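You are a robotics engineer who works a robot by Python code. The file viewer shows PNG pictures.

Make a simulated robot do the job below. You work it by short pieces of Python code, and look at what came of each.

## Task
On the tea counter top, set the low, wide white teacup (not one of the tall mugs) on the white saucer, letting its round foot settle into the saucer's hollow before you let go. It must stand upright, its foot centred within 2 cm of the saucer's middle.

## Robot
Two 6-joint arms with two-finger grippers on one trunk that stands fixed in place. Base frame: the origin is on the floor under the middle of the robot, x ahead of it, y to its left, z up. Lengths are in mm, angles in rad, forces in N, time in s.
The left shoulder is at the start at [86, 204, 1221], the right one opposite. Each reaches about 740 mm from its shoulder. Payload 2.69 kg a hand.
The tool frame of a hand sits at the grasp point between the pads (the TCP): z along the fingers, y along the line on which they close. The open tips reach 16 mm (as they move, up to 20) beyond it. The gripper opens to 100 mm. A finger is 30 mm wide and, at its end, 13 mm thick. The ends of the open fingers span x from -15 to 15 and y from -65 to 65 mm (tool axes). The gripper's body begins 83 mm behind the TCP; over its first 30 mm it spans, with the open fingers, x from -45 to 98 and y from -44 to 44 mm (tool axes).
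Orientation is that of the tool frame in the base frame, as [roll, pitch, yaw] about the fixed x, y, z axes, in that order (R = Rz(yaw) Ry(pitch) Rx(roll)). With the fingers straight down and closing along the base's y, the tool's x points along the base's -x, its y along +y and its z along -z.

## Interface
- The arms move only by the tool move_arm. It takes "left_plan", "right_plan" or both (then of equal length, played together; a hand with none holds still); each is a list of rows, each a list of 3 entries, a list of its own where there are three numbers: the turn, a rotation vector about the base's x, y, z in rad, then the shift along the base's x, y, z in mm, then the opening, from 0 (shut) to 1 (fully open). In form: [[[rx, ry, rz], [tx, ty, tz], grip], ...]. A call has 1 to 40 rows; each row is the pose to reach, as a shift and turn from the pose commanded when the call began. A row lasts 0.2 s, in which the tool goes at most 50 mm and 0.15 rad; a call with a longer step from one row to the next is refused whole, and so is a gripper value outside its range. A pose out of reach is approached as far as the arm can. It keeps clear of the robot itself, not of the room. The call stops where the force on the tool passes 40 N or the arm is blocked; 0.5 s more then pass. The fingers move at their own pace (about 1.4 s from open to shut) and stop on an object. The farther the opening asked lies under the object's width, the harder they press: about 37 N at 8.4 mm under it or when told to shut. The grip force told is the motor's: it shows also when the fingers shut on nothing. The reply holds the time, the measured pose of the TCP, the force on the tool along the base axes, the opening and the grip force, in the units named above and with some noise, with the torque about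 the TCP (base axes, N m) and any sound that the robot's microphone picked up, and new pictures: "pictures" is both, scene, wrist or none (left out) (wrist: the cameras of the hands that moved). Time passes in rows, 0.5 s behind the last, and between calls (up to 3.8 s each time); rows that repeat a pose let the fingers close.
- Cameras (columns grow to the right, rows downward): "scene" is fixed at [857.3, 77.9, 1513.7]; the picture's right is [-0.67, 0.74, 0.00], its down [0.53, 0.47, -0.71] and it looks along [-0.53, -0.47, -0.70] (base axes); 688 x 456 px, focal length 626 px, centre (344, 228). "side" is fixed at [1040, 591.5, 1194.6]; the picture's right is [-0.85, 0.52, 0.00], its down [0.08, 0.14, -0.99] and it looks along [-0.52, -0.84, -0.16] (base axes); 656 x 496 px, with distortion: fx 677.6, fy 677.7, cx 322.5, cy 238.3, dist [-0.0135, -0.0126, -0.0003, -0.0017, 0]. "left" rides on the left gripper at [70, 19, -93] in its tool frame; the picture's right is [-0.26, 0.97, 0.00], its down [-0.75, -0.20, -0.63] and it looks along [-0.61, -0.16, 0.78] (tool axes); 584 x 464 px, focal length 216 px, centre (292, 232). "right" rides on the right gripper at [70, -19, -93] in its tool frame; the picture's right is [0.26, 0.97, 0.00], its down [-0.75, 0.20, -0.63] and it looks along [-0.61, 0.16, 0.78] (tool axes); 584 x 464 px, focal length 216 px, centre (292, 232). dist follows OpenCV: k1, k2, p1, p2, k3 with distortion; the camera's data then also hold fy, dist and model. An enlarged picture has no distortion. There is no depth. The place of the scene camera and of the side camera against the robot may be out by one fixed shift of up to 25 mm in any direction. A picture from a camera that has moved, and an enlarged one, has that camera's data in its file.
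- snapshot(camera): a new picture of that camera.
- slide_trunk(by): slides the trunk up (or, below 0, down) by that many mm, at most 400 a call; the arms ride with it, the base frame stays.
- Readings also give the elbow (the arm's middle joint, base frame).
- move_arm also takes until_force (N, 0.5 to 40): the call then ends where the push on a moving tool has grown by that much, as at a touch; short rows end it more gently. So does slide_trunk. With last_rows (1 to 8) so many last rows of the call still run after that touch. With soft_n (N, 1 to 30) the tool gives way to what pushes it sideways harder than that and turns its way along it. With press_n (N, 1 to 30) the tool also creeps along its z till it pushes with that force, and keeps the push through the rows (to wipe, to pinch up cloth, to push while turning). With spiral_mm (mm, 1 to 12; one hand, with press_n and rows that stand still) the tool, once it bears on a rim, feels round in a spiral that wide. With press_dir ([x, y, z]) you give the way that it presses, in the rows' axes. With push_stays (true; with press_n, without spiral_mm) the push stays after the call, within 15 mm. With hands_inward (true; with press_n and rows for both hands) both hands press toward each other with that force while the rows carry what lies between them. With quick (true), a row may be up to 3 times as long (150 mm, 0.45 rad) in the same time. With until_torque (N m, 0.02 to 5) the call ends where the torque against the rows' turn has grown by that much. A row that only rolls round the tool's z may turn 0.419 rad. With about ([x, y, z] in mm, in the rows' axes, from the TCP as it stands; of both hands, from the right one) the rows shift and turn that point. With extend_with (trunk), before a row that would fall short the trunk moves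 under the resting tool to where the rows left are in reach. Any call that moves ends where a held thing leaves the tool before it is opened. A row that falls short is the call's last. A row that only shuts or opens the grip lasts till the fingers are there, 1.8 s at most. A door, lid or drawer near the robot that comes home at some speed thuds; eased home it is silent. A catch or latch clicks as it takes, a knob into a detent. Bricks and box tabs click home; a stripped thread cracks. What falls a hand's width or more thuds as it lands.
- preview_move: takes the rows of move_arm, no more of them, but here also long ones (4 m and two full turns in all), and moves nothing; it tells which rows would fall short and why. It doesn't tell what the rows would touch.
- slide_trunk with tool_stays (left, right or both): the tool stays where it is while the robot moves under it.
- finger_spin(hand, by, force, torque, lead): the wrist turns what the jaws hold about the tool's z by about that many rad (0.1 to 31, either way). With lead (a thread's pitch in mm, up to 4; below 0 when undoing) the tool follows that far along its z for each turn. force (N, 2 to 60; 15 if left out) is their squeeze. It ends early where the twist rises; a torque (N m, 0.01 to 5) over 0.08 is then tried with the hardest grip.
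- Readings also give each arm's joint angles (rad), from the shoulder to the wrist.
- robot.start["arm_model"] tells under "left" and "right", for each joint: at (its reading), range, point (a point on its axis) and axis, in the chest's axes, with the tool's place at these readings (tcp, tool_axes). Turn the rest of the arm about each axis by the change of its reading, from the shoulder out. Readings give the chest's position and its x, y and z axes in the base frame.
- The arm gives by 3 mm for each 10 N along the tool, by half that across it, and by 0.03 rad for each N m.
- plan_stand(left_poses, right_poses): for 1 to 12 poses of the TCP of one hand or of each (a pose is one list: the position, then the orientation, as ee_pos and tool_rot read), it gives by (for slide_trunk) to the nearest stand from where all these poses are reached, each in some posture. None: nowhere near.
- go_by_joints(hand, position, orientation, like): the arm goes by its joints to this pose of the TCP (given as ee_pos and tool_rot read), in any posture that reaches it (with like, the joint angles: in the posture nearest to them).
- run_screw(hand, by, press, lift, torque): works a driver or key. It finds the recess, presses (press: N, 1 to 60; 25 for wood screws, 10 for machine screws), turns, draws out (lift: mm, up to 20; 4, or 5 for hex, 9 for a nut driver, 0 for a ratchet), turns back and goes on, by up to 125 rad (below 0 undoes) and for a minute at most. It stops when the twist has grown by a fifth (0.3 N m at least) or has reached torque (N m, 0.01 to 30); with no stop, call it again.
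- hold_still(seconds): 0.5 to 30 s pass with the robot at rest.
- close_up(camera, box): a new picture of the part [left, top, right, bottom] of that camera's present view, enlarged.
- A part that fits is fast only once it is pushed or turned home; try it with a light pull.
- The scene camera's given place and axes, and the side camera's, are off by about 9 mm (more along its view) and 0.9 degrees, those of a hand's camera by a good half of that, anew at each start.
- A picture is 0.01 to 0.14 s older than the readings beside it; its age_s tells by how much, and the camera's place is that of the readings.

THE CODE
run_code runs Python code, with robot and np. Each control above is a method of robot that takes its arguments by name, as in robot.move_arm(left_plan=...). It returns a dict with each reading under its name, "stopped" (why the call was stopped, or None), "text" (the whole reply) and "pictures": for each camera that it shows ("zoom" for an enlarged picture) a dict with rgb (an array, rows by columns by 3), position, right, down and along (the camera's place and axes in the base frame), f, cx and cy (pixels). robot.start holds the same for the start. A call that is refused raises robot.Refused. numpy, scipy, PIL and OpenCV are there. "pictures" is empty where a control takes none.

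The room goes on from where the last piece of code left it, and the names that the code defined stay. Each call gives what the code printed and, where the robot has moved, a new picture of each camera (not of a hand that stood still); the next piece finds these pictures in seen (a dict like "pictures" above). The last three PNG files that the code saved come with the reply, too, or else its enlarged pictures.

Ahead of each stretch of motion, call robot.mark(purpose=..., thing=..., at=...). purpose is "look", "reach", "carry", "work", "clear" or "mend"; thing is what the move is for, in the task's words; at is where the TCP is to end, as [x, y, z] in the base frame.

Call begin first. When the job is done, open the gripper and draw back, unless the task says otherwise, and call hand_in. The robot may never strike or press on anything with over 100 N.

Request:
begin()

```text
The code runs in /workdir/runs/start0.
time: 0.0
left_ee_pos: [480.3, -77.7, 1227.8]
left_tool_rot: [-3.14, 0.001, 3.141]
left_wrist_force: [1.7, 0.6, 0.3]
left_moment: [-0.01, 0.01, -0.02]
left_width: 100.1
left_finger_force: 0.0
left_joint angles: [2.115, -0.005, 0.0, 0.056, -2.644, 2.011, -2.625]
left_elbow: [307.2, 72.3, 1355.1]
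right_ee_pos: [256.2, -280.7, 1127.9]
right_tool_rot: [-3.14, -0.001, -3.142]
right_wrist_force: [0.2, -0.6, -0.6]
right_moment: [0.0, 0.02, -0.01]
right_width: 100.2
right_finger_force: 0.0
right_joint angles: [0.176, 2.246, 0.0, 2.239, -0.915, 1.314, -2.567]
right_elbow: [83.1, -436.5, 1376.3]
trunk travel left (down, up): [-752.0, 188.0]
chest position: [0.5, 0.1, 1193.1]
chest axes: [[1.0, -0.0002, -0.0001], [0.0002, 1.0, 0.0002], [0.0001, -0.0002, 1.0]]
at 0 s; pictures: scene, right, left, side
```

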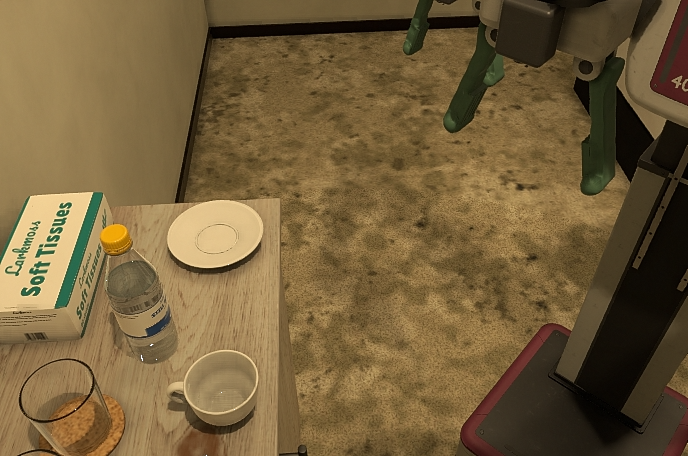

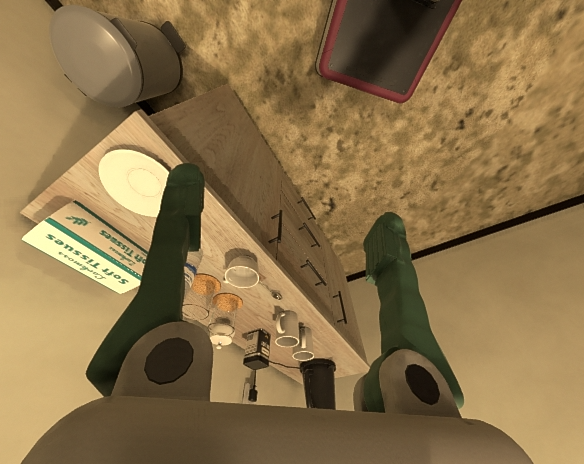

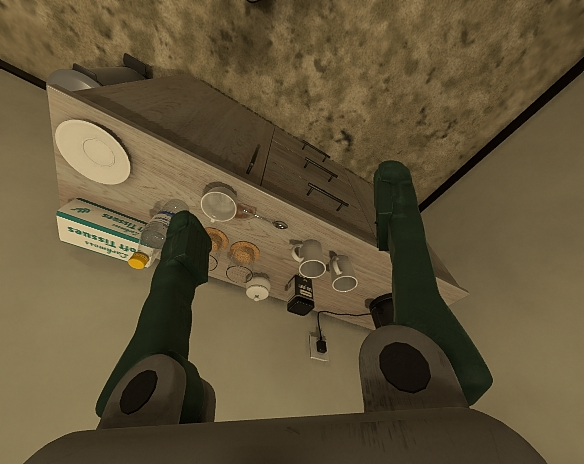

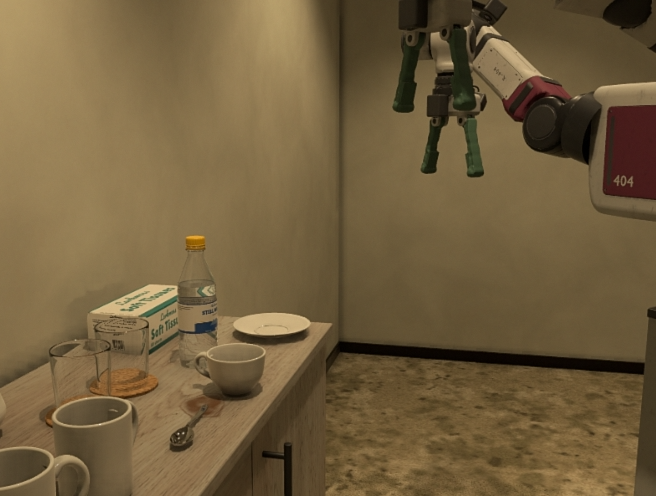

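```python
import json
s=robot.start
print(s.keys())
for k,p in s['pictures'].items():
    print(k,{a:b for a,b in p.items() if a!='rgb'})
print(s['arm_model'])
from PIL import Image
Z={}
for n,cam,box in [('sc_cup','scene',[150,330,290,440]),('sc_sau','scene',[150,180,290,290]),('sd','side',[180,295,330,410])]:
    r=robot.close_up(camera=cam,box=box)
    p=r['pictures']['zoom'];Z[n]=p
    print(n,p['rgb'].shape,{a:b for a,b in p.items() if a!='rgb'})
    Image.fromarray(p['rgb']).save(n+'.png')
```

```text
dict_keys(['stopped', 'text', 'time', 'left_ee_pos', 'left_tool_rot', 'left_wrist_force', 'left_moment', 'left_width', 'left_finger_force', 'left_joint angles', 'left_elbow', 'right_ee_pos', 'right_tool_rot', 'right_wrist_force', 'right_moment', 'right_width', 'right_finger_force', 'right_joint angles', 'right_elbow', 'trunk travel left (down, up)', 'chest position', 'chest axes', 'pictures', 'arm_model'])
scene {'position': array([ 857.3,   77.9, 1513.7]), 'right': array([-0.6675,  0.7446,  0.    ]), 'down': array([ 0.525 ,  0.4706, -0.7092]), 'along': array([-0.5281, -0.4734, -0.705 ]), 'f': 626.4, 'cx': 344.0, 'cy': 228.0, 'age_s': 0.018}
right {'position': array([ 187.2, -299. , 1222.9]), 'right': array([-0.2586,  0.966 ,  0.001 ]), 'down': array([0.7501, 0.2001, 0.6303]), 'along': array([ 0.6087,  0.1636, -0.7763]), 'f': 215.9, 'cx': 292.0, 'cy': 232.0, 'age_s': 0.027}
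left {'position': array([ 408.1,  -57.3, 1321.5]), 'right': array([ 0.2588,  0.966 , -0.0024]), 'down': array([ 0.75  , -0.1994,  0.6306]), 'along': array([ 0.6087, -0.165 , -0.776 ]), 'f': 215.9, 'cx': 292.0, 'cy': 232.0, 'age_s': 0.021}
side {'position': array([1040. ,  591.5, 1194.6]), 'right': array([-0.8515,  0.5244,  0.    ]), 'down': array([ 0.0844,  0.137 , -0.987 ]), 'along': array([-0.5176, -0.8404, -0.1609]), 'f': 677.6, 'cx': 322.5, 'cy': 238.3, 'fy': 677.7, 'dist': array([-0.0135, -0.0126, -0.0003, -0.0017,  0.    ]), 'model': 'radial', 'age_s': 0.013}
{'left': {'at': [2.11499, -0.00576, 0.0, 0.0555, -2.6447, 2.00992, -2.62463], 'range': [[-1.15192, 2.96706], [-0.40143, 2.56563], [0.0, 0.0], [0.03491, 2.51327], [-2.86234, 2.86234], [-2.00713, 2.00713], [-3.00197, 3.00197]], 'point': [[69.8, 148.2, 0.0], [86.1, 204.0, 27.6], [156.5, 166.6, 60.6], [306.5, 72.3, 160.2], [381.1, 44.9, 170.5], [478.8, -76.0, 239.0], [478.9, -76.1, 184.0]], 'axis': [[0.0, -0.9554, -0.2953], [-0.5179, -0.2527, 0.8173], [0.0, 0.0, 0.0], [-0.2575, -0.865, -0.4306], [-0.7858, 0.4468, -0.4277], [0.4944, 0.8692, -0.0003], [-0.0023, 0.0016, 1.0]], 'slides': [False, False, False, False, False, False, False], 'tcp': [479.2, -76.4, 34.0], 'tool_axes': [[-1.0, 0.0002, -0.0023], [0.0002, 1.0, -0.0016], [0.0023, -0.0016, -1.0]]}, 'right': {'at': [0.1761, 2.24676, 0.0, 2.23943, -0.91403, 1.31441, -2.56755], 'range': [[-1.15192, 2.96706], [-0.40143, 2.56563], [0.0, 0.0], [0.03491, 2.51327], [-2.86234, 2.86234], [-2.00713, 2.00713], [-3.00197, 3.00197]], 'point': [[69.8, -147.8, 0.1], [73.2, -211.9, 0.4], [67.6, -279.4, 53.9], [81.7, -435.4, 183.5], [158.3, -411.8, 180.6], [257.5, -280.0, 140.1], [257.5, -279.9, 85.1]], 'axis': [[0.0, -0.9553, 0.2957], [-0.9845, -0.0518, -0.1674], [0.0, 0.0, 0.0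], [-0.163, 0.6216, 0.7662], [0.8124, 0.5252, -0.2533], [-0.5429, 0.8398, 0.0001], [0.0002, 0.0002, -1.0]], 'slides': [False, False, False, False, False, False, False], 'tcp': [257.5, -279.9, -64.9], 'tool_axes': [[-1.0, 0.0001, -0.0002], [0.0001, 1.0, 0.0002], [0.0002, 0.0002, -1.0]]}}
sc_cup (456, 688, 3) {'position': array([ 857.3,   77.9, 1513.7]), 'right': array([-0.6675,  0.7446,  0.    ]), 'down': array([ 0.525 ,  0.4706, -0.7092]), 'along': array([-0.5281, -0.4734, -0.705 ]), 'f': 2596.8, 'cx': 858.0, 'cy': -422.8, 'age_s': 0.018}
sc_sau (456, 688, 3) {'position': array([ 857.3,   77.9, 1513.7]), 'right': array([-0.6675,  0.7446,  0.    ]), 'down': array([ 0.525 ,  0.4706, -0.7092]), 'along': array([-0.5281, -0.4734, -0.705 ]), 'f': 2596.8, 'cx': 858.0, 'cy': 199.0, 'age_s': 0.018}
sd (502, 656, 3) {'position': array([1040. ,  591.5, 1194.6]), 'right': array([-0.8515,  0.5244,  0.    ]), 'down': array([ 0.0844,  0.137 , -0.987 ]), 'along': array([-0.5176, -0.8404, -0.1609]), 'f': 2952.6, 'cx': 622.0, 'cy': -247.3, 'age_s': 0.013}
at 0 s; pictures: sc_cup.png, sc_sau.png, sd.png
```

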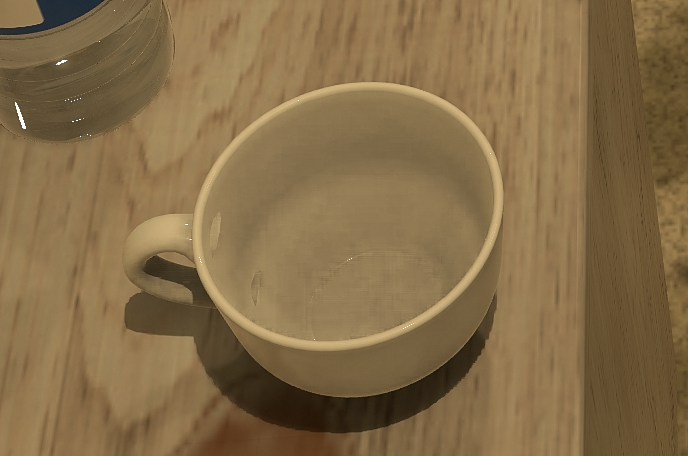

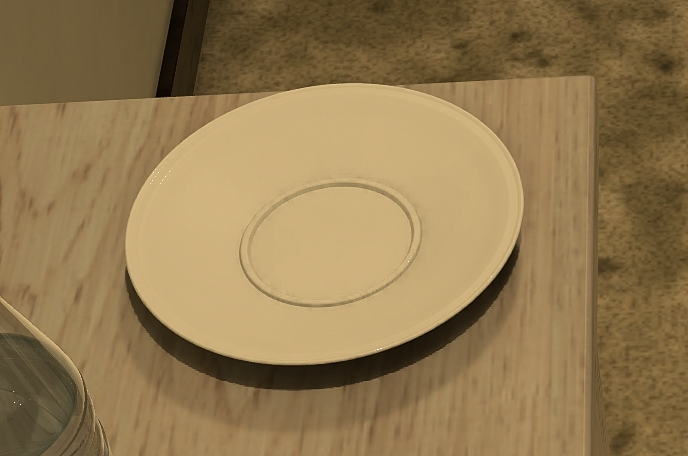

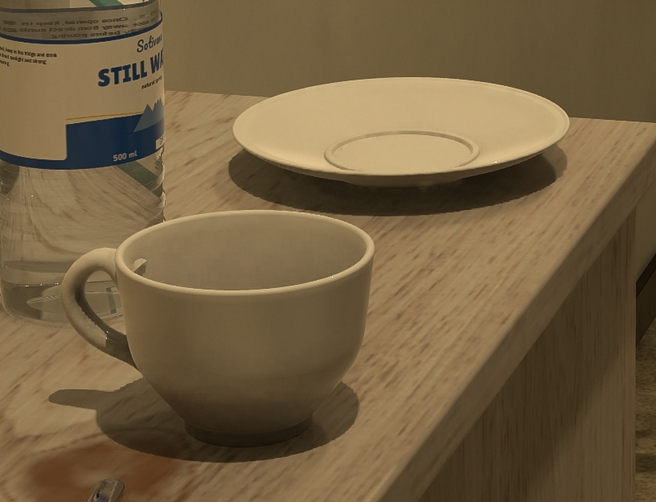

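```python
for n,cam,box in [('l_cup','left',[180,170,260,235]),('l_sau','left',[45,110,145,190]),('r_cup','right',[205,235,285,300]),('r_sau','right',[85,135,195,225])]:
    r=robot.close_up(camera=cam,box=box)
    p=r['pictures']['zoom'];Z[n]=p
    print(n,p['rgb'].shape,{a:b for a,b in p.items() if a!='rgb'})
    Image.fromarray(p['rgb']).save(n+'.png')
a=np.vstack([np.hstack([Z['l_cup']['rgb'][:464],Z['l_sau']['rgb'][:464]]),np.hstack([Z['r_cup']['rgb'][:464],Z['r_sau']['rgb'][:464]])])
```

```text
l_cup (464, 584, 3) {'position': array([ 408.1,  -57.3, 1321.5]), 'right': array([ 0.2588,  0.966 , -0.0024]), 'down': array([ 0.75  , -0.1994,  0.6306]), 'along': array([ 0.6087, -0.165 , -0.776 ]), 'f': 1541.0, 'cx': 806.0, 'cy': 442.6, 'age_s': 0.021}
l_sau (464, 584, 3) {'position': array([ 408.1,  -57.3, 1321.5]), 'right': array([ 0.2588,  0.966 , -0.0024]), 'down': array([ 0.75  , -0.1994,  0.6306]), 'along': array([ 0.6087, -0.165 , -0.776 ]), 'f': 1252.1, 'cx': 1434.6, 'cy': 707.6, 'age_s': 0.021}
r_cup (464, 584, 3) {'position': array([ 187.2, -299. , 1222.9]), 'right': array([-0.2586,  0.966 ,  0.001 ]), 'down': array([0.7501, 0.2001, 0.6303]), 'along': array([ 0.6087,  0.1636, -0.7763]), 'f': 1541.0, 'cx': 627.5, 'cy': -21.4, 'age_s': 0.027}
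r_sau (464, 584, 3) {'position': array([ 187.2, -299. , 1222.9]), 'right': array([-0.2586,  0.966 ,  0.001 ]), 'down': array([0.7501, 0.2001, 0.6303]), 'along': array([ 0.6087,  0.1636, -0.7763]), 'f': 1113.0, 'cx': 1075.6, 'cy': 500.1, 'age_s': 0.027}
at 0 s; pictures: l_sau.png, r_cup.png, r_sau.png
```

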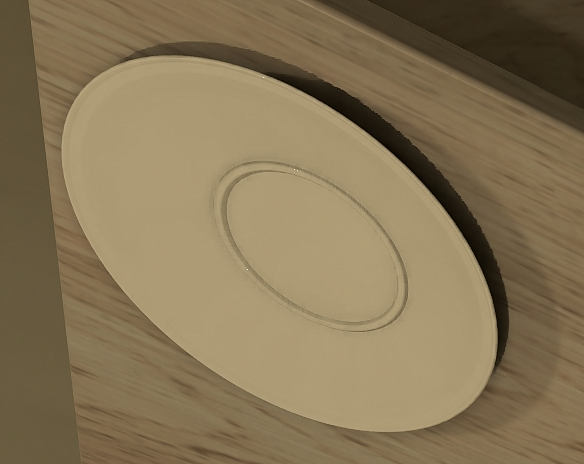

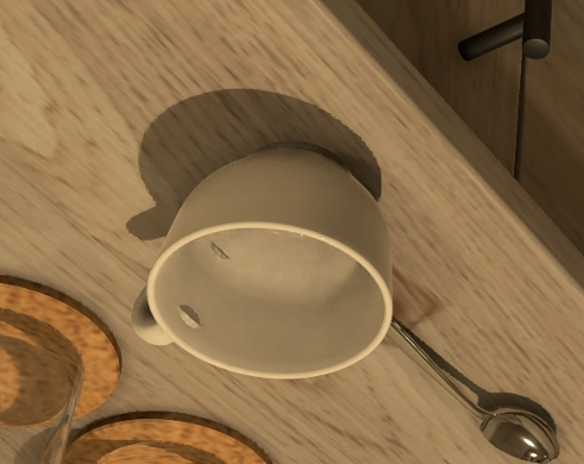

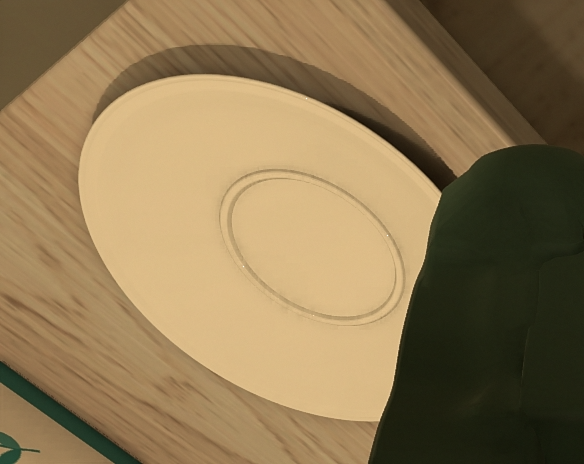

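View /workdir/runs/start0/l_cup.png

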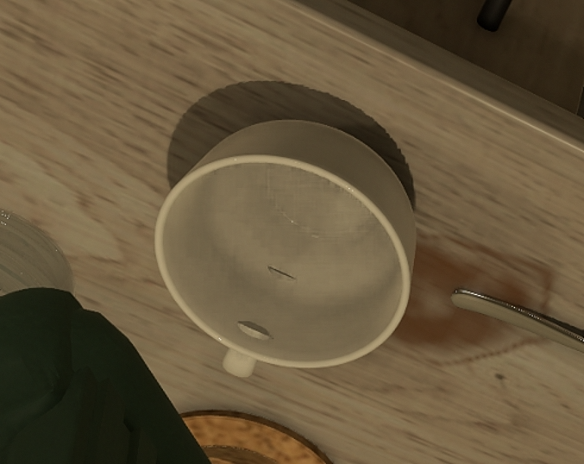

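```python
from scipy.optimize import least_squares
from scipy.spatial.transform import Rotation as Rot
def ray(p,u,v):
    d=p['along']+p['right']*(u-p['cx'])/p['f']+p['down']*(v-p['cy'])/p.get('fy',p['f'])
    return d/np.linalg.norm(d)
def onz(p,u,v,z):
    d=ray(p,u,v);return p['position']+d*(z-p['position'][2])/d[2]
def proj(p,X):
    d=np.asarray(X,float)-p['position'];z=d@p['along']
    return np.stack([p['cx']+p['f']*(d@p['right'])/z,p['cy']+p['f']*(d@p['down'])/z],-1)
def tri(obs):
    A=np.zeros((3,3));b=np.zeros(3)
    for p,u,v in obs:
        d=ray(p,u,v);M=np.eye(3)-np.outer(d,d);A+=M;b+=M@p['position']
    X=np.linalg.solve(A,b)
    return X,[round(float(np.linalg.norm(np.cross(X-p['position'],ray(p,u,v)))),1) for p,u,v in obs]
rim={'sc_cup':[(193,240),(205,180),(250,123),(310,91),(372,82),(440,97),(487,140),(503,197),(488,257),(440,312),(380,342),(320,350),(260,338),(213,298)],
'sd':[(116,256),(140,230),(190,215),(250,210),(310,214),(355,226),(375,247),(355,272),(300,290),(235,296),(180,293),(135,279)],
'l_cup':[(155,240),(170,192),(210,163),(255,155),(320,168),(380,211),(410,275),(395,327),(350,360),(305,368),(240,353),(180,305)],
'r_cup':[(147,290),(165,250),(205,228),(250,222),(320,234),(370,264),(393,310),(375,350),(330,373),(285,378),(220,367),(168,335)]}
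sau={'sc_sau':[(125,248),(150,175),(220,116),(290,90),(360,83),(440,97),(500,140),(523,205),(500,272),(440,325),(370,356),(300,365),(220,354),(150,312)],
'sd':[(232,130),(260,102),(330,82),(410,77),(490,83),(550,100),(570,123),(545,150),(470,171),(390,177),(310,170),(255,153)],
'l_sau':[(62,150),(80,88),(130,60),(175,56),(260,73),(350,121),(430,190),(480,270),(497,345),(480,397),(440,424),(390,432),(300,415),(200,361),(120,285),(75,210)],
'r_sau':[(78,180),(95,118),(140,85),(200,74),(290,91),(370,131),(430,182),(370,421),(290,408),(200,363),(130,297),(90,235)]}
ring={'sc_sau':[(239,255),(255,215),(295,187),(343,178),(395,190),(421,230),(405,268),(365,297),(315,307),(265,293)],
'sd':[(323,153),(350,136),(400,130),(450,134),(479,149),(460,166)],
'l_sau':[(213,205),(228,172),(265,161),(320,175),(375,218),(407,283),(395,318),(355,332),(300,317),(243,270)],
'r_sau':[(220,215),(237,180),(275,169),(330,182),(383,223),(405,277),(390,311),(345,326),(290,311),(240,268)]}
def circ(P):
    A=np.c_[2*P[:,0],2*P[:,1],np.ones(len(P))];b=(P[:,:2]**2).sum(1)
    c=np.linalg.lstsq(A,b,rcond=None)[0];r=np.sqrt(c[2]+c[0]**2+c[1]**2)
    return c[:2],r,np.std(np.linalg.norm(P[:,:2]-c[:2],axis=1))
for name,D in [('rim',rim),('sau',sau),('ring',ring)]:
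    obs=[]
    for k,pts in D.items():
        P=np.array([onz(Z[k],u,v,880) for u,v in pts]);c,r,e=circ(P)
        obs.append((Z[k],*proj(Z[k],[*c,880])))
    X,e=tri(obs);print(name,X.round(1),e,'hands',tri(obs[2:]),'fixed',tri(obs[:2]))
    for k,pts in D.items():
        P=np.array([onz(Z[k],u,v,X[2]) for u,v in pts]);print('  ',k,circ(P))
```

```text
rim [ 647.2 -306.4  861.1] [11.6, 7.6, 6.5, 4.1] hands (array([ 640.76932754, -308.53601235,  869.51871836]), [0.6, 0.6]) fixed (array([ 653.30625828, -290.81673967,  868.413271  ]), [6.5, 6.5])
   sc_cup (array([ 657.19101273, -297.35089101]), np.float64(43.93237620550784), np.float64(0.1809476551234832))
   sd (array([ 638.01442617, -309.16496646]), np.float64(45.10211564139666), np.float64(0.7498583502544913))
   l_cup (array([ 644.65406835, -312.61440343]), np.float64(44.04249455683376), np.float64(0.29594797752090685))
   r_cup (array([ 652.27092   , -309.05787639]), np.float64(44.36474973558649), np.float64(0.15389737111448326))
sau [ 464.6 -542.2  819. ] [12.3, 7.2, 6.5, 3.8] hands (array([ 459.88880293, -538.666357  ,  830.31131515]), [0.4, 0.4]) fixed (array([ 474.85533225, -522.88853755,  826.52196188]), [7.2, 7.2])
   sc_sau (array([ 477.72855556, -531.78349856]), np.float64(74.56100923957403), np.float64(0.37894183532399967))
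   sd (array([ 455.30148975, -545.3381822 ]), np.float64(76.58708589735353), np.float64(1.3378679161899711))
   l_sau (array([ 460.90246578, -549.17591403]), np.float64(75.30000415344404), np.float64(0.3340751087246217))
   r_sau (array([ 468.04064632, -545.91502147]), np.float64(75.30331697782755), np.float64(0.2917252575109911))
ring [ 464.8 -542.2  805.8] [12.1, 6.8, 6.8, 3.4] hands (array([ 459.65100122, -538.00473704,  817.88777773]), [0.2, 0.2]) fixed (array([ 475.26705175, -522.94897243,  813.80553959]), [7.0, 7.0])
   sc_sau (array([ 477.71975662, -532.07690868]), np.float64(34.12701922668404), np.float64(0.3031805066999547))
   sd (array([ 455.69828415, -545.97480036]), np.float64(34.789534235668775), np.float64(0.26481272480638435))
   l_sau (array([ 460.7720086 , -549.15250048]), np.float64(34.81900560996238), np.float64(0.3481158606289041))
   r_sau (array([ 467.95533528, -545.33108049]), np.float64(34.841706595576056), np.float64(0.30950592824669954))
at 0 s; pictures: none, as the robot has not moved
```

```python
for n,cam,box in [('sd_g','side',[370,0,620,190]),('sc_b','scene',[60,210,280,440]),('l_b','left',[105,180,245,290]),]:
    r=robot.close_up(camera=cam,box=box)
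    p=r['pictures']['zoom'];Z[n]=p
    Image.fromarray(p['rgb']).save(n+'.png')
P0=s['pictures']
print('handle',onz(Z['l_cup'],237,368,862),onz(Z['sc_cup'],135,245,853))
print('cap',tri([(P0['scene'],114,233),(P0['side'],195.5,238)]),tri([(P0['scene'],114,233),(P0['side'],195.5,238),(P0['left'],135,264)]))
print('corner',tri([(P0['right'],138,111),(P0['left'],47,85)]),tri([(Z['sc_sau'],593,76),(P0['side'],333,323)]))
```

```text
handle [ 680.06313369 -349.33995592  862.        ] [ 702.99576269 -338.81843028  853.        ]
cap (array([ 656.2766583 , -436.04467308, 1019.48203556]), [7.7, 7.7]) (array([ 648.83609642, -453.97261968, 1013.52151433]), [11.8, 7.6, 6.4])
corner (array([ 324.3004319 , -533.15933728,  810.81024549]), [1.7, 1.7]) (array([ 337.9789736 , -522.75214364,  805.61967002]), [7.9, 7.9])
at 0 s; pictures: sd_g.png, sc_b.png, l_b.png
```

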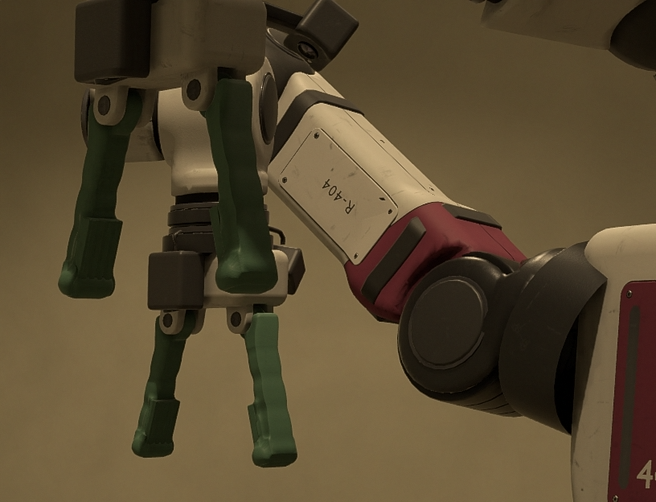

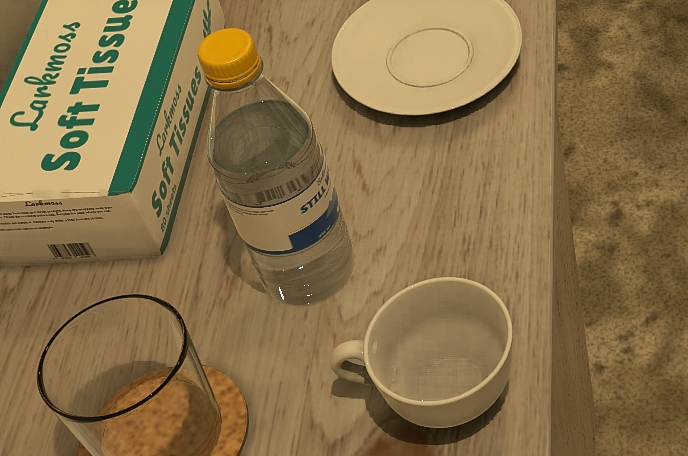

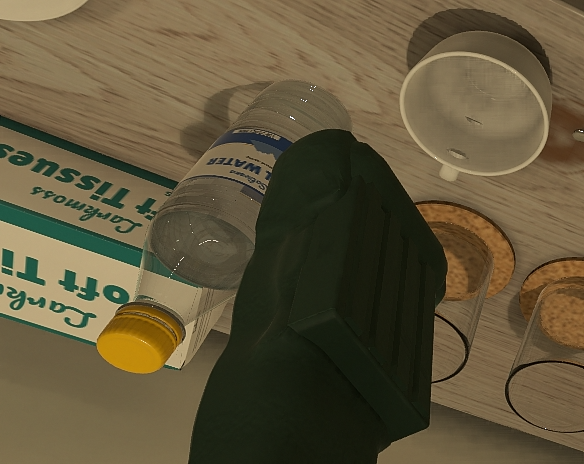

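```python
def Rtool(az,tilt):
    az,t=np.radians(az),np.radians(tilt)
    z=np.array([np.sin(t)*np.cos(az),np.sin(t)*np.sin(az),-np.cos(t)])
    y=np.array([-np.sin(az),np.cos(az),0]);x=np.cross(y,z)
    return Rot.from_matrix(np.c_[x,y,z])
def pose(p,R): return [*map(float,p),*map(float,R.as_euler('xyz'))]
for tilt in (0,15,20,25,30,35,40):
  for az in (-20,-35):
    R=Rtool(az,tilt);R2=Rtool(-42,tilt);zt=R.as_matrix()[:,2]
    g=np.array([641,-308.5,857]);pl=np.array([460,-538,863])
    try:
        r=robot.plan_stand(right_poses=[pose(g-80*zt,R),pose(g,R),pose(g+[0,0,60],R),pose(pl+[0,0,50],R2),pose(pl,R2)])
        print(tilt,az,r['text'])
    except Exception as e: print(tilt,az,e)
for n,cam,box in [('r_f1','right',[120,150,260,270]),('r_f2','right',[320,195,460,315]),('sd_f','side',[410,110,500,185])]:
    r=robot.close_up(camera=cam,box=box)
    p=r['pictures']['zoom'];Z[n]=p
    Image.fromarray((255*(p['rgb']/255.)**0.6).astype(np.uint8)).save(n+'.png')
```

```text
0 -20 by: None
0 -35 by: None
15 -20 by: None
15 -35 by: None
20 -20 by: -100.0
20 -35 by: None
25 -20 by: -100.0
25 -35 by: -100.0
30 -20 by: -100.0
30 -35 by: -100.0
35 -20 by: -100.0
35 -35 by: -100.0
40 -20 by: -100.0
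40 -35 by: -100.0
at 0 s; pictures: scene, side, r_f1.png, r_f2.png, sd_f.png
```

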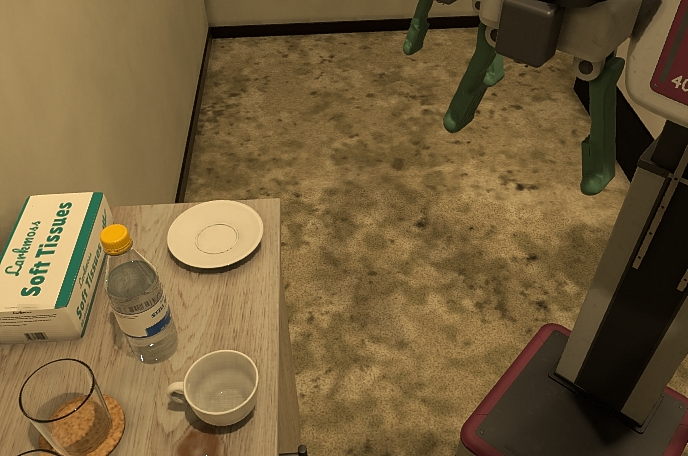

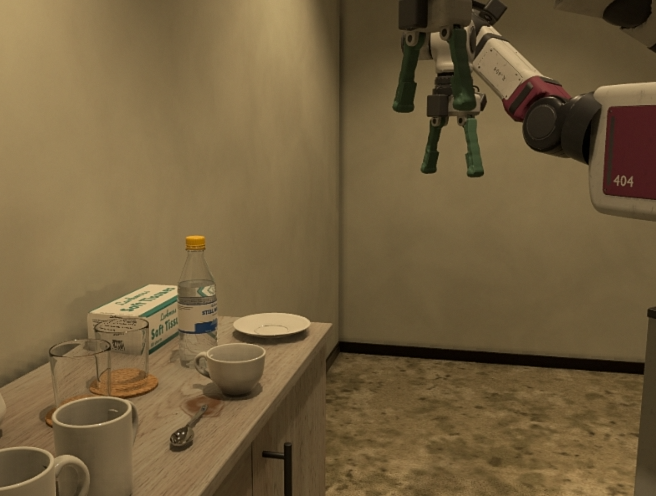

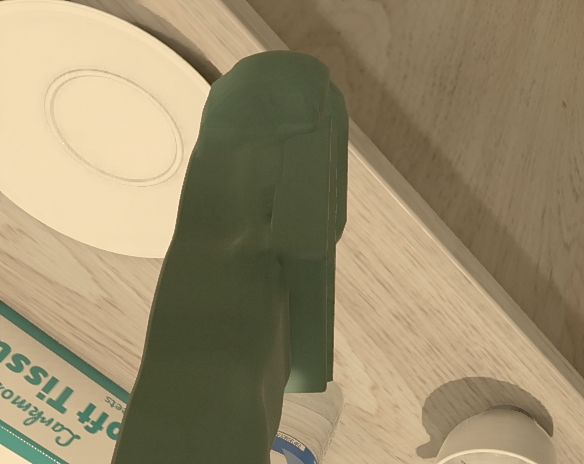

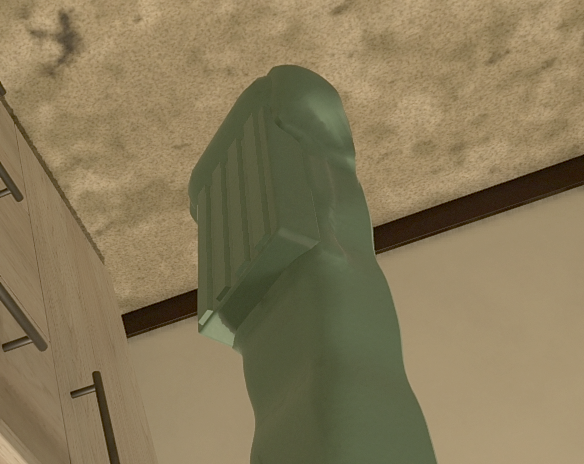

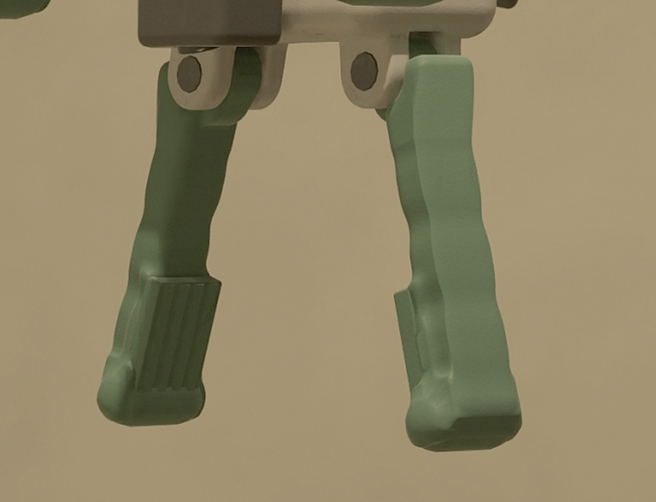

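```python
M=s['arm_model']['right'];q0=np.array(M['at']);idx=[0,1,3,4,5,6]
def fk(q,chz):
    R=np.eye(3);t=np.zeros(3);pts=[]
    for i in range(7):
        a=np.array(M['axis'][i]);p=np.array(M['point'][i]);pts.append(R@p+t+[0.5,0,chz])
        if i==2: continue
        Ri=Rot.from_rotvec(a*(q[i]-q0[i])).as_matrix()
        t=R@(p-Ri@p)+t;R=R@Ri
    return R@np.array(M['tcp'])+t+[0.5,0,chz],R@np.array(M['tool_axes']).T,np.array(pts)
rg=np.array(M['range'])[idx]
def ik(p,R,chz,qs):
    def f(x):
        q=np.zeros(7);q[idx]=x;pp,RR,_=fk(q,chz)
        return np.r_[pp-p,300*Rot.from_matrix(RR@R.as_matrix().T).as_rotvec()]
    r=least_squares(f,np.clip(qs[idx],rg[:,0]+1e-3,rg[:,1]-1e-3),bounds=(rg[:,0],rg[:,1]))
    q=np.zeros(7);q[idx]=r.x;return q,np.linalg.norm(r.fun)
p0=np.array(s['right_ee_pos']);R0=Rot.from_euler('xyz',s['right_tool_rot'])
for dz in (-120,-170,-220):
  for tilt,az in ((15,-25),(20,-25),(25,-25),(25,-35),(30,-30)):
    chz=1193+dz;R=Rtool(az,tilt);zt=R.as_matrix()[:,2];g=np.array([641,-308.5,862]);pre=g-70*zt
    q=q0.copy();rv=(R*R0.inv()).as_rotvec()
    for a in np.linspace(0,1,10):
        q,e=ik((p0+[0,0,dz])*(1-a)+a*pre,Rot.from_rotvec(a*rv)*R0,chz,q)
    qg,eg=ik(g,R,chz,q);ql,el=ik(g+[0,0,30],R,chz,qg)
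    q=ql
    for a in np.linspace(0,1,8):
        q,e=ik(g*(1-a)+a*np.array([460,-538,868]),Rtool(az*(1-a)-45*a,tilt),chz,q)
    print(dz,tilt,az,qg.round(2),round(eg,1),round(ql[3],2),round(el,1),'|',q.round(2),round(e,1),fk(qg,chz)[2][3].round(),fk(q,chz)[2][3].round())
```

```text
-120 15 -25 [-0.74  2.57  0.    1.75 -0.36  0.24 -3.  ] 198.4 1.72 190.7 | [-1.15  2.56  0.    1.18 -0.2   0.62 -3.  ] 8.6 [ 202. -387. 1255.] [ 232. -406. 1197.]
-120 20 -25 [-0.75  2.57  0.    1.76 -0.38  0.16 -3.  ] 191.8 1.74 183.8 | [-1.14  2.55  0.    1.23 -0.24  0.51 -2.98] 0.0 [ 203. -387. 1254.] [ 228. -408. 1198.]
-120 25 -25 [-0.76  2.57  0.    1.78 -0.41  0.08 -3.  ] 186.1 1.75 177.8 | [-1.09  2.53  0.    1.31 -0.41  0.38 -2.84] 0.0 [ 204. -388. 1253.] [ 223. -410. 1204.]
-120 25 -35 [-0.79  2.57  0.    1.77 -0.27  0.08 -3.  ] 191.7 1.73 184.3 | [-1.09  2.53  0.    1.31 -0.41  0.38 -2.84] 0.0 [ 207. -389. 1249.] [ 223. -410. 1204.]
-120 30 -30 [-0.79  2.57  0.    1.79 -0.36 -0.   -3.  ] 184.7 1.76 176.5 | [-1.06  2.53  0.    1.36 -0.63  0.28 -2.63] 0.0 [ 207. -389. 1250.] [ 220. -409. 1208.]
-170 15 -25 [-0.67  2.57  0.    1.7  -0.35  0.35 -3.  ] 186.5 1.66 181.5 | [-1.05  2.53  0.    1.09 -0.27  0.8  -2.99] 0.0 [ 195. -384. 1214.] [ 220. -408. 1161.]
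-170 20 -25 [-0.68  2.57  0.    1.72 -0.37  0.27 -3.  ] 179.4 1.68 174.1 | [-0.97  2.5   0.    1.2  -0.42  0.67 -2.88] 0.0 [ 195. -385. 1213.] [ 210. -411. 1169.]
-170 25 -25 [-0.69  2.57  0.    1.73 -0.4   0.18 -3.  ] 173.1 1.7 167.5 | [-0.91  2.47  0.    1.28 -0.59  0.56 -2.74] 0.0 [ 196. -385. 1212.] [ 201. -413. 1175.]
-170 25 -35 [-0.72  2.57  0.    1.71 -0.27  0.18 -3.  ] 180.3 1.67 175.8 | [-0.91  2.47  0.    1.28 -0.59  0.56 -2.74] 0.0 [ 200. -386. 1208.] [ 201. -413. 1175.]
-170 30 -30 [-0.71  2.57  0.    1.74 -0.35  0.1  -3.  ] 172.0 1.71 166.6 | [-0.87  2.46  0.    1.35 -0.79  0.47 -2.56] 0.0 [ 199. -386. 1209.] [ 196. -414. 1179.]
-220 15 -25 [-0.6   2.57  0.    1.64 -0.34  0.46 -3.  ] 179.1 1.6 176.8 | [-0.92  2.51  0.    1.02 -0.36  0.96 -2.95] 0.0 [ 187. -382. 1172.] [ 208. -407. 1126.]
-220 20 -25 [-0.6   2.57  0.    1.66 -0.37  0.38 -3.  ] 171.5 1.62 169.0 | [-0.83  2.47  0.    1.14 -0.51  0.83 -2.85] 0.0 [ 187. -382. 1172.] [ 195. -410. 1134.]
-220 25 -25 [-0.61  2.57  0.    1.68 -0.39  0.29 -3.  ] 164.7 1.64 161.9 | [-0.76  2.44  0.    1.24 -0.68  0.73 -2.72] 0.0 [ 187. -382. 1171.] [ 184. -414. 1139.]
-220 25 -35 [-0.65  2.57  0.    1.65 -0.27  0.3  -3.  ] 173.7 1.61 171.8 | [-0.76  2.44  0.    1.24 -0.68  0.73 -2.72] 0.0 [ 193. -384. 1166.] [ 184. -414. 1139.]
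-220 30 -30 [-0.64  2.57  0.    1.68 -0.35  0.21 -3.  ] 163.9 1.64 161.2 | [-0.69  2.42  0.    1.32 -0.86  0.65 -2.56] 0.0 [ 191. -383. 1168.] [ 175. -417. 1143.]
at 0 s; pictures: none, as the robot has not moved
```

```python
rng=np.random.default_rng(0)
def allik(p,R,chz,n=25):
    out=[]
    for i in range(n):
        qs=np.zeros(7);qs[idx]=rng.uniform(rg[:,0],rg[:,1])
        q,e=ik(p,R,chz,qs)
        if e<0.5 and not any(np.abs(q-o).max()<0.05 for o in out): out.append(q)
    return out
g=np.array([641,-308.5,862]);pl=np.array([460,-538,868])
for dz in (-60,-120,-200):
  for tilt,az in ((25,-25),(35,-25)):
    chz=1193+dz
    print(dz,tilt,az)
    for q in allik(g,Rtool(az,tilt),chz,14): print('   g',q.round(2),fk(q,chz)[2][3].round())
    for q in allik(pl,Rtool(-45,tilt),chz,14): print('   p',q.round(2),fk(q,chz)[2][3].round())
```

```text
-60 25 -25
   g [ 0.91  0.24  0.    1.01  0.05 -1.52  0.54] [ 328. -240.  987.]
   p [ 0.28  0.92  0.    1.65  0.61 -1.62  0.88] [ 167. -436.  977.]
   p [ 0.32  1.16  0.    1.3  -2.28  1.4  -2.52] [ 161. -470. 1036.]
-60 35 -25
   g [ 0.78  0.19  0.    1.18 -0.09 -1.42  0.56] [ 305. -236.  954.]
   p [ 0.2   1.18  0.    1.48 -2.4   1.29 -2.36] [ 138. -475. 1032.]
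   p [ 0.18  0.88  0.    1.76  0.41 -1.51  0.93] [ 145. -430.  958.]
-120 25 -25
   g [ 0.98  0.28  0.    1.1   0.08 -1.69  0.53] [ 341. -245.  949.]
   g [ 0.99  0.54  0.    0.99 -2.84  1.61 -2.75] [ 335. -314.  978.]
   p [ 0.38  1.27  0.    1.34 -2.2   1.52 -2.5 ] [ 164. -479. 1009.]
   p [-1.09  2.53  0.    1.31 -0.41  0.38 -2.84] [ 223. -410. 1204.]
   p [ 0.34  1.06  0.    1.73  0.75 -1.73  0.94] [ 173. -456.  954.]
-120 35 -25
   g [ 0.86  0.23  0.    1.28 -0.05 -1.6   0.54] [ 321. -241.  915.]
   p [ 0.23  1.03  0.    1.86  0.57 -1.62  1.01] [ 150. -456.  938.]
   p [ 0.26  1.31  0.    1.52 -2.27  1.38 -2.34] [ 141. -486. 1011.]
   p [-1.    2.49  0.    1.78  0.7  -0.32  2.32] [ 209. -414. 1214.]
   p [-1.05  2.55  0.    1.39 -0.94  0.21 -2.3 ] [ 224. -404. 1212.]
-200 25 -25
   g [ 1.14  0.6   0.    0.99 -2.82  1.77 -2.77] [ 349. -316.  943.]
   g [ 1.13  0.34  0.    1.12  0.13 -1.85  0.53] [ 359. -249.  914.]
   p [ 0.49  1.2   0.    1.75  0.92 -1.86  0.97] [ 187. -470.  924.]
   p [ 0.54  1.37  0.    1.32 -2.13  1.68 -2.54] [ 176. -483.  970.]
   p [-0.82  2.45  0.    1.26 -0.65  0.66 -2.72] [ 190. -414. 1154.]
-200 35 -25
   g [ 1.01  0.3   0.    1.32  0.01 -1.79  0.53] [ 345. -247.  877.]
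   p [ 0.34  1.24  0.    1.91  0.8  -1.73  1.07] [ 160. -478.  918.]
   p [-0.72  2.42  0.    1.41 -1.06  0.51 -2.35] [ 178. -416. 1161.]
   p [ 0.39  1.44  0.    1.51 -2.14  1.51 -2.37] [ 149. -491.  977.]
   p [-0.63  2.39  0.    1.89  1.26 -0.55  1.69] [ 166. -420. 1165.]
at 0 s; pictures: none, as the robot has not moved
```

```python
qB=np.array([0.99,0.54,0,0.99,-2.8,1.61,-2.75])
for dz in (-100,-150,-200):
  for tilt in (20,23,26,30):
    for az in (-15,-25,-35,-45):
        chz=1193+dz;R=Rtool(az,tilt);zt=R.as_matrix()[:,2]
        q,e=ik(g,R,chz,qB);q2,e2=ik(g-60*zt,R,chz,q)
        print(dz,tilt,az,q[idx].round(2),round(e,1),'|',q2[idx].round(2),round(e2,1))
```

```text
-100 20 -15 [ 1.02  0.56  0.82 -2.75  1.55 -2.98] 0.0 | [ 1.03  0.61  1.03 -2.71  1.77 -2.92] 0.0
-100 20 -25 [ 1.04  0.53  0.82 -2.83  1.57 -2.79] 0.0 | [ 1.05  0.57  1.03 -2.79  1.8  -2.75] 0.0
-100 20 -35 [ 1.05  0.53  0.81 -2.86  1.6  -2.63] 8.8 | [ 1.08  0.55  1.   -2.86  1.82 -2.59] 3.2
-100 20 -45 [ 1.05  0.54  0.81 -2.86  1.62 -2.47] 23.7 | [ 1.09  0.55  0.99 -2.86  1.84 -2.43] 19.5
-100 23 -15 [ 0.97  0.56  0.92 -2.75  1.54 -2.95] 0.0 | [ 0.98  0.61  1.13 -2.7   1.76 -2.89] 0.0
-100 23 -25 [ 0.99  0.53  0.92 -2.84  1.57 -2.77] 0.0 | [ 1.    0.57  1.13 -2.8   1.8  -2.72] 0.0
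-100 23 -35 [ 1.    0.53  0.91 -2.86  1.6  -2.61] 13.6 | [ 1.03  0.55  1.11 -2.86  1.83 -2.56] 7.7
-100 23 -45 [ 1.    0.54  0.91 -2.86  1.63 -2.45] 30.4 | [ 1.04  0.55  1.09 -2.86  1.85 -2.41] 26.0
-100 26 -15 [ 0.93  0.56  1.   -2.76  1.52 -2.92] 0.0 | [ 0.93  0.61  1.23 -2.7   1.74 -2.86] 0.0
-100 26 -25 [ 0.95  0.53  1.   -2.86  1.56 -2.75] 0.0 | [ 0.96  0.57  1.23 -2.82  1.79 -2.7 ] 0.0
-100 26 -35 [ 0.95  0.54  1.   -2.86  1.59 -2.6 ] 18.9 | [ 0.98  0.55  1.21 -2.86  1.83 -2.55] 12.9
-100 26 -45 [ 0.96  0.55  0.99 -2.86  1.63 -2.44] 37.4 | [ 1.    0.56  1.19 -2.86  1.85 -2.39] 33.1
-100 30 -15 [ 0.87  0.56  1.1  -2.77  1.49 -2.9 ] 0.0 | [ 0.87  0.62  1.34 -2.71  1.72 -2.82] 0.0
-100 30 -25 [ 0.89  0.53  1.11 -2.86  1.54 -2.73] 4.6 | [ 0.9   0.56  1.34 -2.84  1.78 -2.67] 0.0
-100 30 -35 [ 0.9   0.55  1.1  -2.86  1.58 -2.58] 26.4 | [ 0.92  0.56  1.32 -2.86  1.82 -2.53] 20.6
-100 30 -45 [ 0.91  0.56  1.09 -2.86  1.62 -2.43] 47.0 | [ 0.94  0.57  1.29 -2.86  1.85 -2.38] 43.1
-150 20 -15 [ 1.1   0.59  0.85 -2.74  1.66 -2.97] 0.0 | [ 1.14  0.64  1.01 -2.7   1.85 -2.93] 0.0
-150 20 -25 [ 1.12  0.57  0.85 -2.82  1.68 -2.8 ] 0.0 | [ 1.16  0.61  1.   -2.79  1.88 -2.76] 0.0
-150 20 -35 [ 1.13  0.56  0.84 -2.86  1.71 -2.63] 6.2 | [ 1.19  0.58  0.98 -2.86  1.9  -2.6 ] 1.9
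-150 20 -45 [ 1.12  0.56  0.85 -2.86  1.74 -2.47] 21.3 | [ 1.19  0.58  0.98 -2.86  1.93 -2.44] 18.4
-150 23 -15 [ 1.05  0.59  0.95 -2.73  1.65 -2.94] 0.0 | [ 1.09  0.65  1.11 -2.69  1.85 -2.89] 0.0
-150 23 -25 [ 1.07  0.57  0.94 -2.82  1.68 -2.77] 0.0 | [ 1.11  0.61  1.11 -2.79  1.89 -2.73] 0.0
-150 23 -35 [ 1.08  0.56  0.94 -2.86  1.71 -2.61] 10.2 | [ 1.13  0.58  1.09 -2.86  1.91 -2.58] 5.3
-150 23 -45 [ 1.08  0.57  0.95 -2.86  1.75 -2.46] 27.2 | [ 1.14  0.58  1.08 -2.86  1.94 -2.42] 23.9
-150 26 -15 [ 1.01  0.6   1.03 -2.73  1.64 -2.92] 0.0 | [ 1.04  0.65  1.21 -2.68  1.84 -2.86] 0.0
-150 26 -25 [ 1.03  0.56  1.03 -2.84  1.68 -2.75] 0.0 | [ 1.06  0.6   1.21 -2.8   1.88 -2.71] 0.0
-150 26 -35 [ 1.03  0.57  1.03 -2.86  1.71 -2.6 ] 14.7 | [ 1.09  0.58  1.19 -2.86  1.92 -2.56] 9.4
-150 26 -45 [ 1.04  0.58  1.03 -2.86  1.74 -2.44] 33.5 | [ 1.09  0.59  1.18 -2.86  1.95 -2.41] 30.1
-150 30 -15 [ 0.95  0.6   1.13 -2.74  1.61 -2.89] 0.0 | [ 0.98  0.66  1.33 -2.68  1.82 -2.82] 0.0
-150 30 -25 [ 0.98  0.56  1.14 -2.86  1.66 -2.72] 0.0 | [ 1.01  0.6   1.33 -2.82  1.88 -2.68] 0.0
-150 30 -35 [ 0.98  0.57  1.14 -2.86  1.7  -2.58] 21.4 | [ 1.03  0.59  1.31 -2.86  1.92 -2.54] 15.8
-150 30 -45 [ 0.99  0.59  1.13 -2.86  1.74 -2.43] 42.3 | [ 1.04  0.59  1.29 -2.86  1.95 -2.39] 38.9
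-200 20 -15 [ 1.2   0.62  0.83 -2.74  1.75 -2.98] 0.0 | [ 1.26  0.66  0.94 -2.71  1.92 -2.95] 0.0
-200 20 -25 [ 1.22  0.6   0.83 -2.81  1.77 -2.81] 0.0 | [ 1.28  0.63  0.94 -2.8   1.95 -2.79] 0.0
-200 20 -35 [ 1.23  0.59  0.83 -2.86  1.79 -2.65] 6.0 | [ 1.3   0.61  0.92 -2.86  1.96 -2.63] 3.9
-200 20 -45 [ 1.21  0.59  0.85 -2.86  1.83 -2.48] 21.2 | [ 1.29  0.61  0.94 -2.86  1.99 -2.46] 20.6
-200 23 -15 [ 1.15  0.63  0.93 -2.73  1.74 -2.95] 0.0 | [ 1.21  0.67  1.06 -2.69  1.92 -2.91] 0.0
-200 23 -25 [ 1.17  0.6   0.93 -2.82  1.77 -2.79] 0.0 | [ 1.23  0.63  1.05 -2.79  1.95 -2.76] 0.0
-200 23 -35 [ 1.18  0.59  0.93 -2.86  1.8  -2.63] 8.9 | [ 1.25  0.61  1.04 -2.86  1.98 -2.61] 5.9
-200 23 -45 [ 1.17  0.6   0.95 -2.86  1.84 -2.47] 26.1 | [ 1.25  0.61  1.04 -2.86  2.01 -2.45] 24.8
-200 26 -15 [ 1.11  0.63  1.02 -2.72  1.73 -2.93] 0.0 | [ 1.16  0.68  1.16 -2.68  1.92 -2.88] 0.0
-200 26 -25 [ 1.13  0.6   1.02 -2.82  1.77 -2.76] 0.0 | [ 1.18  0.63  1.16 -2.79  1.96 -2.73] 0.0
-200 26 -35 [ 1.13  0.59  1.03 -2.86  1.8  -2.61] 12.5 | [ 1.2   0.61  1.15 -2.86  1.99 -2.58] 8.8
-200 26 -45 [ 1.13  0.6   1.04 -2.86  1.84 -2.46] 31.5 | [ 1.21  0.61  1.13 -2.86  2.01 -2.43] 29.9
-200 30 -15 [ 1.05  0.64  1.12 -2.72  1.71 -2.89] 0.0 | [ 1.1   0.69  1.28 -2.66  1.9  -2.84] 0.0
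-200 30 -25 [ 1.08  0.6   1.13 -2.84  1.75 -2.74] 0.0 | [ 1.13  0.63  1.28 -2.8   1.95 -2.7 ] 0.0
-200 30 -35 [ 1.08  0.6   1.13 -2.86  1.79 -2.59] 18.0 | [ 1.14  0.61  1.27 -2.86  1.99 -2.56] 13.7
-200 30 -45 [ 1.08  0.61  1.14 -2.86  1.83 -2.44] 39.3 | [ 1.15  0.62  1.25 -2.86  2.01 -2.42] 37.5
at 0 s; pictures: none, as the robot has not moved
```

```python
Rg=Rtool(-21,22);zt=Rg.as_matrix()[:,2]
pre=g-50*zt;hi=pre+[0,0,100]
qh,e=ik(hi,Rg,1193,qB);print(hi,qh.round(3),e)
for a in np.linspace(0,1,11):
    q=q0*(1-a)+a*qh;p,R,pts=fk(q,1193);print(round(a,1),p.round(),R[:,2].round(2),'elb',pts[3].round(),'wr',pts[5].round())
rv=(Rg*R0.inv()).as_rotvec()
print(robot.preview_move(right_plan=[[(rv*a).tolist(),((hi-p0)*a).tolist(),1] for a in np.linspace(.1,1,10)])['text'])
```

```text
[ 623.51373084 -301.78765016 1008.35919273] [ 1.004  0.58   0.     1.075 -2.768  1.75  -2.802] 1.8695474733047242e-13
0.0 [ 258. -280. 1128.] [ 0.  0. -1.] elb [  82. -435. 1376.] wr [ 258. -280. 1333.]
0.1 [ 309. -308. 1137.] [ 0.19  0.01 -0.98] elb [  86. -462. 1339.] wr [ 270. -310. 1338.]
0.2 [ 358. -337. 1145.] [ 0.35  0.01 -0.94] elb [  98. -480. 1299.] wr [ 285. -338. 1337.]
0.3 [ 403. -365. 1149.] [ 0.48 -0.01 -0.88] elb [ 118. -491. 1259.] wr [ 306. -364. 1330.]
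0.4 [ 446. -390. 1147.] [ 0.56 -0.03 -0.83] elb [ 144. -492. 1221.] wr [ 332. -384. 1317.]
0.5 [ 486. -407. 1137.] [ 0.6  -0.05 -0.8 ] elb [ 174. -484. 1186.] wr [ 363. -397. 1301.]
0.6 [ 523. -414. 1118.] [ 0.6  -0.07 -0.8 ] elb [ 208. -468. 1157.] wr [ 400. -400. 1281.]
0.7 [ 557. -408. 1092.] [ 0.57 -0.09 -0.82] elb [ 244. -442. 1134.] wr [ 440. -390. 1259.]
0.8 [ 586. -386. 1063.] [ 0.52 -0.1  -0.85] elb [ 278. -409. 1117.] wr [ 480. -366. 1237.]
0.9 [ 609. -350. 1034.] [ 0.44 -0.11 -0.89] elb [ 309. -368. 1108.] wr [ 519. -327. 1217.]
1.0 [ 624. -302. 1008.] [ 0.35 -0.13 -0.93] elb [ 334. -322. 1105.] wr [ 552. -274. 1198.]
right hand would fall short: row 3, 4, 5, 6, 7, 8, 9, 10 (row 3: joint 2 at its end (1 is at the shoulder); short by 36.0 mm and 0.052 rad; another posture of the arm reaches the last pose; with extend_with the robot looks for a place from which the rows are in reach)
at 0 s; pictures: scene, side
```

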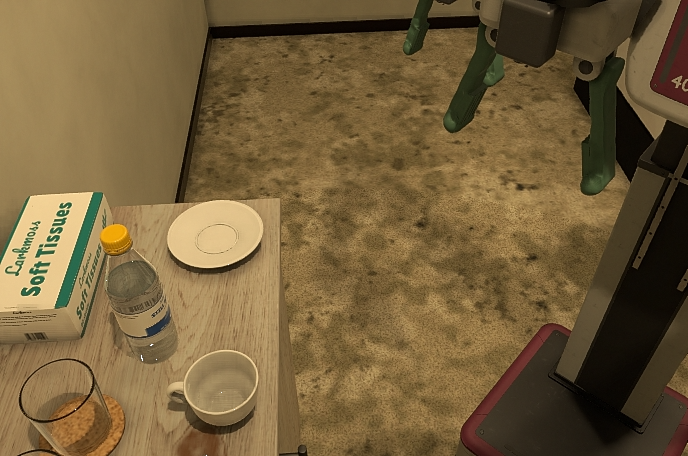

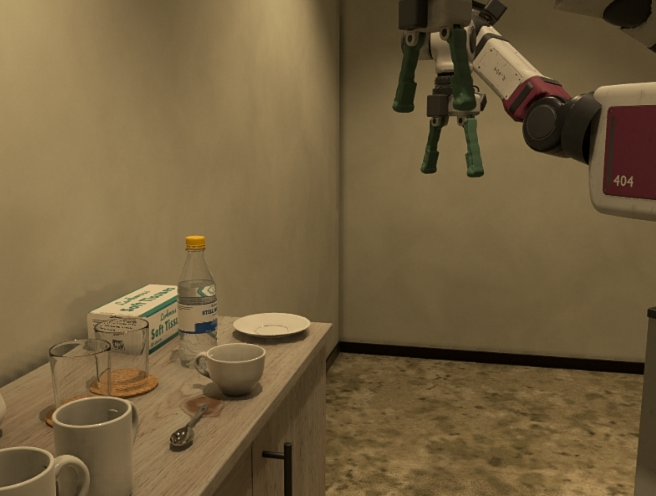

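```python
pre=g-55*zt;hi=pre+[0,0,120]
qh,e=ik(hi,Rg,1193,qB);print(hi,qh.round(3),e)
mn=1e9
for a in np.linspace(0,1,60):
    q=q0*(1-a)+a*qh;p,R,pts=fk(q,1193)
    for x in(-15,15):
        c=p+R@[x,-65,16];mn=min(mn,np.hypot(max(np.hypot(c[0]-644,c[1]+453)-16,0),max(c[2]-1022,0)))
print('bottle clearance',mn)
if mn>35:
    robot.mark(purpose='reach',thing='teacup',at=hi.round().tolist())
    r=robot.go_by_joints(hand='right',position=hi.tolist(),orientation=Rg.as_euler('xyz').tolist(),like=qh.tolist())
    print(r['text']);r_hi=r
```

```text
[ 621.76510392 -301.11641518 1032.995112  ] [ 1.046  0.598  0.     1.087 -2.758  1.805 -2.801] 9.734510253067239e-14
bottle clearance 45.00765899399089
time: 3.2
left_ee_pos: [480.5, -77.7, 1227.6]
left_tool_rot: [-3.14, 0.001, 3.141]
left_wrist_force: [0.3, -0.3, 0.1]
left_moment: [0.0, 0.03, -0.01]
left_width: 100.1
left_finger_force: 0.1
left_joint angles: [2.108, -0.007, 0.0, 0.07, -2.646, 2.016, -2.62]
left_elbow: [307.7, 72.6, 1350.4]
right_ee_pos: [622.2, -301.5, 1032.2]
right_tool_rot: [-3.135, 0.384, 2.778]
right_wrist_force: [-0.6, 0.2, 0.6]
right_moment: [-0.05, 0.0, -0.02]
right_width: 100.2
right_finger_force: 0.0
right_joint angles: [1.045, 0.595, 0.0, 1.087, -2.766, 1.806, -2.801]
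right_elbow: [338.6, -322.6, 1122.8]
trunk travel left (down, up): [-752.0, 188.0]
chest position: [0.6, 0.3, 1193.6]
chest axes: [[1.0, 0.0001, -0.0002], [-0.0001, 1.0, 0.0], [0.0002, 0.0, 1.0]]
at 3 s; pictures: scene, right, side
```

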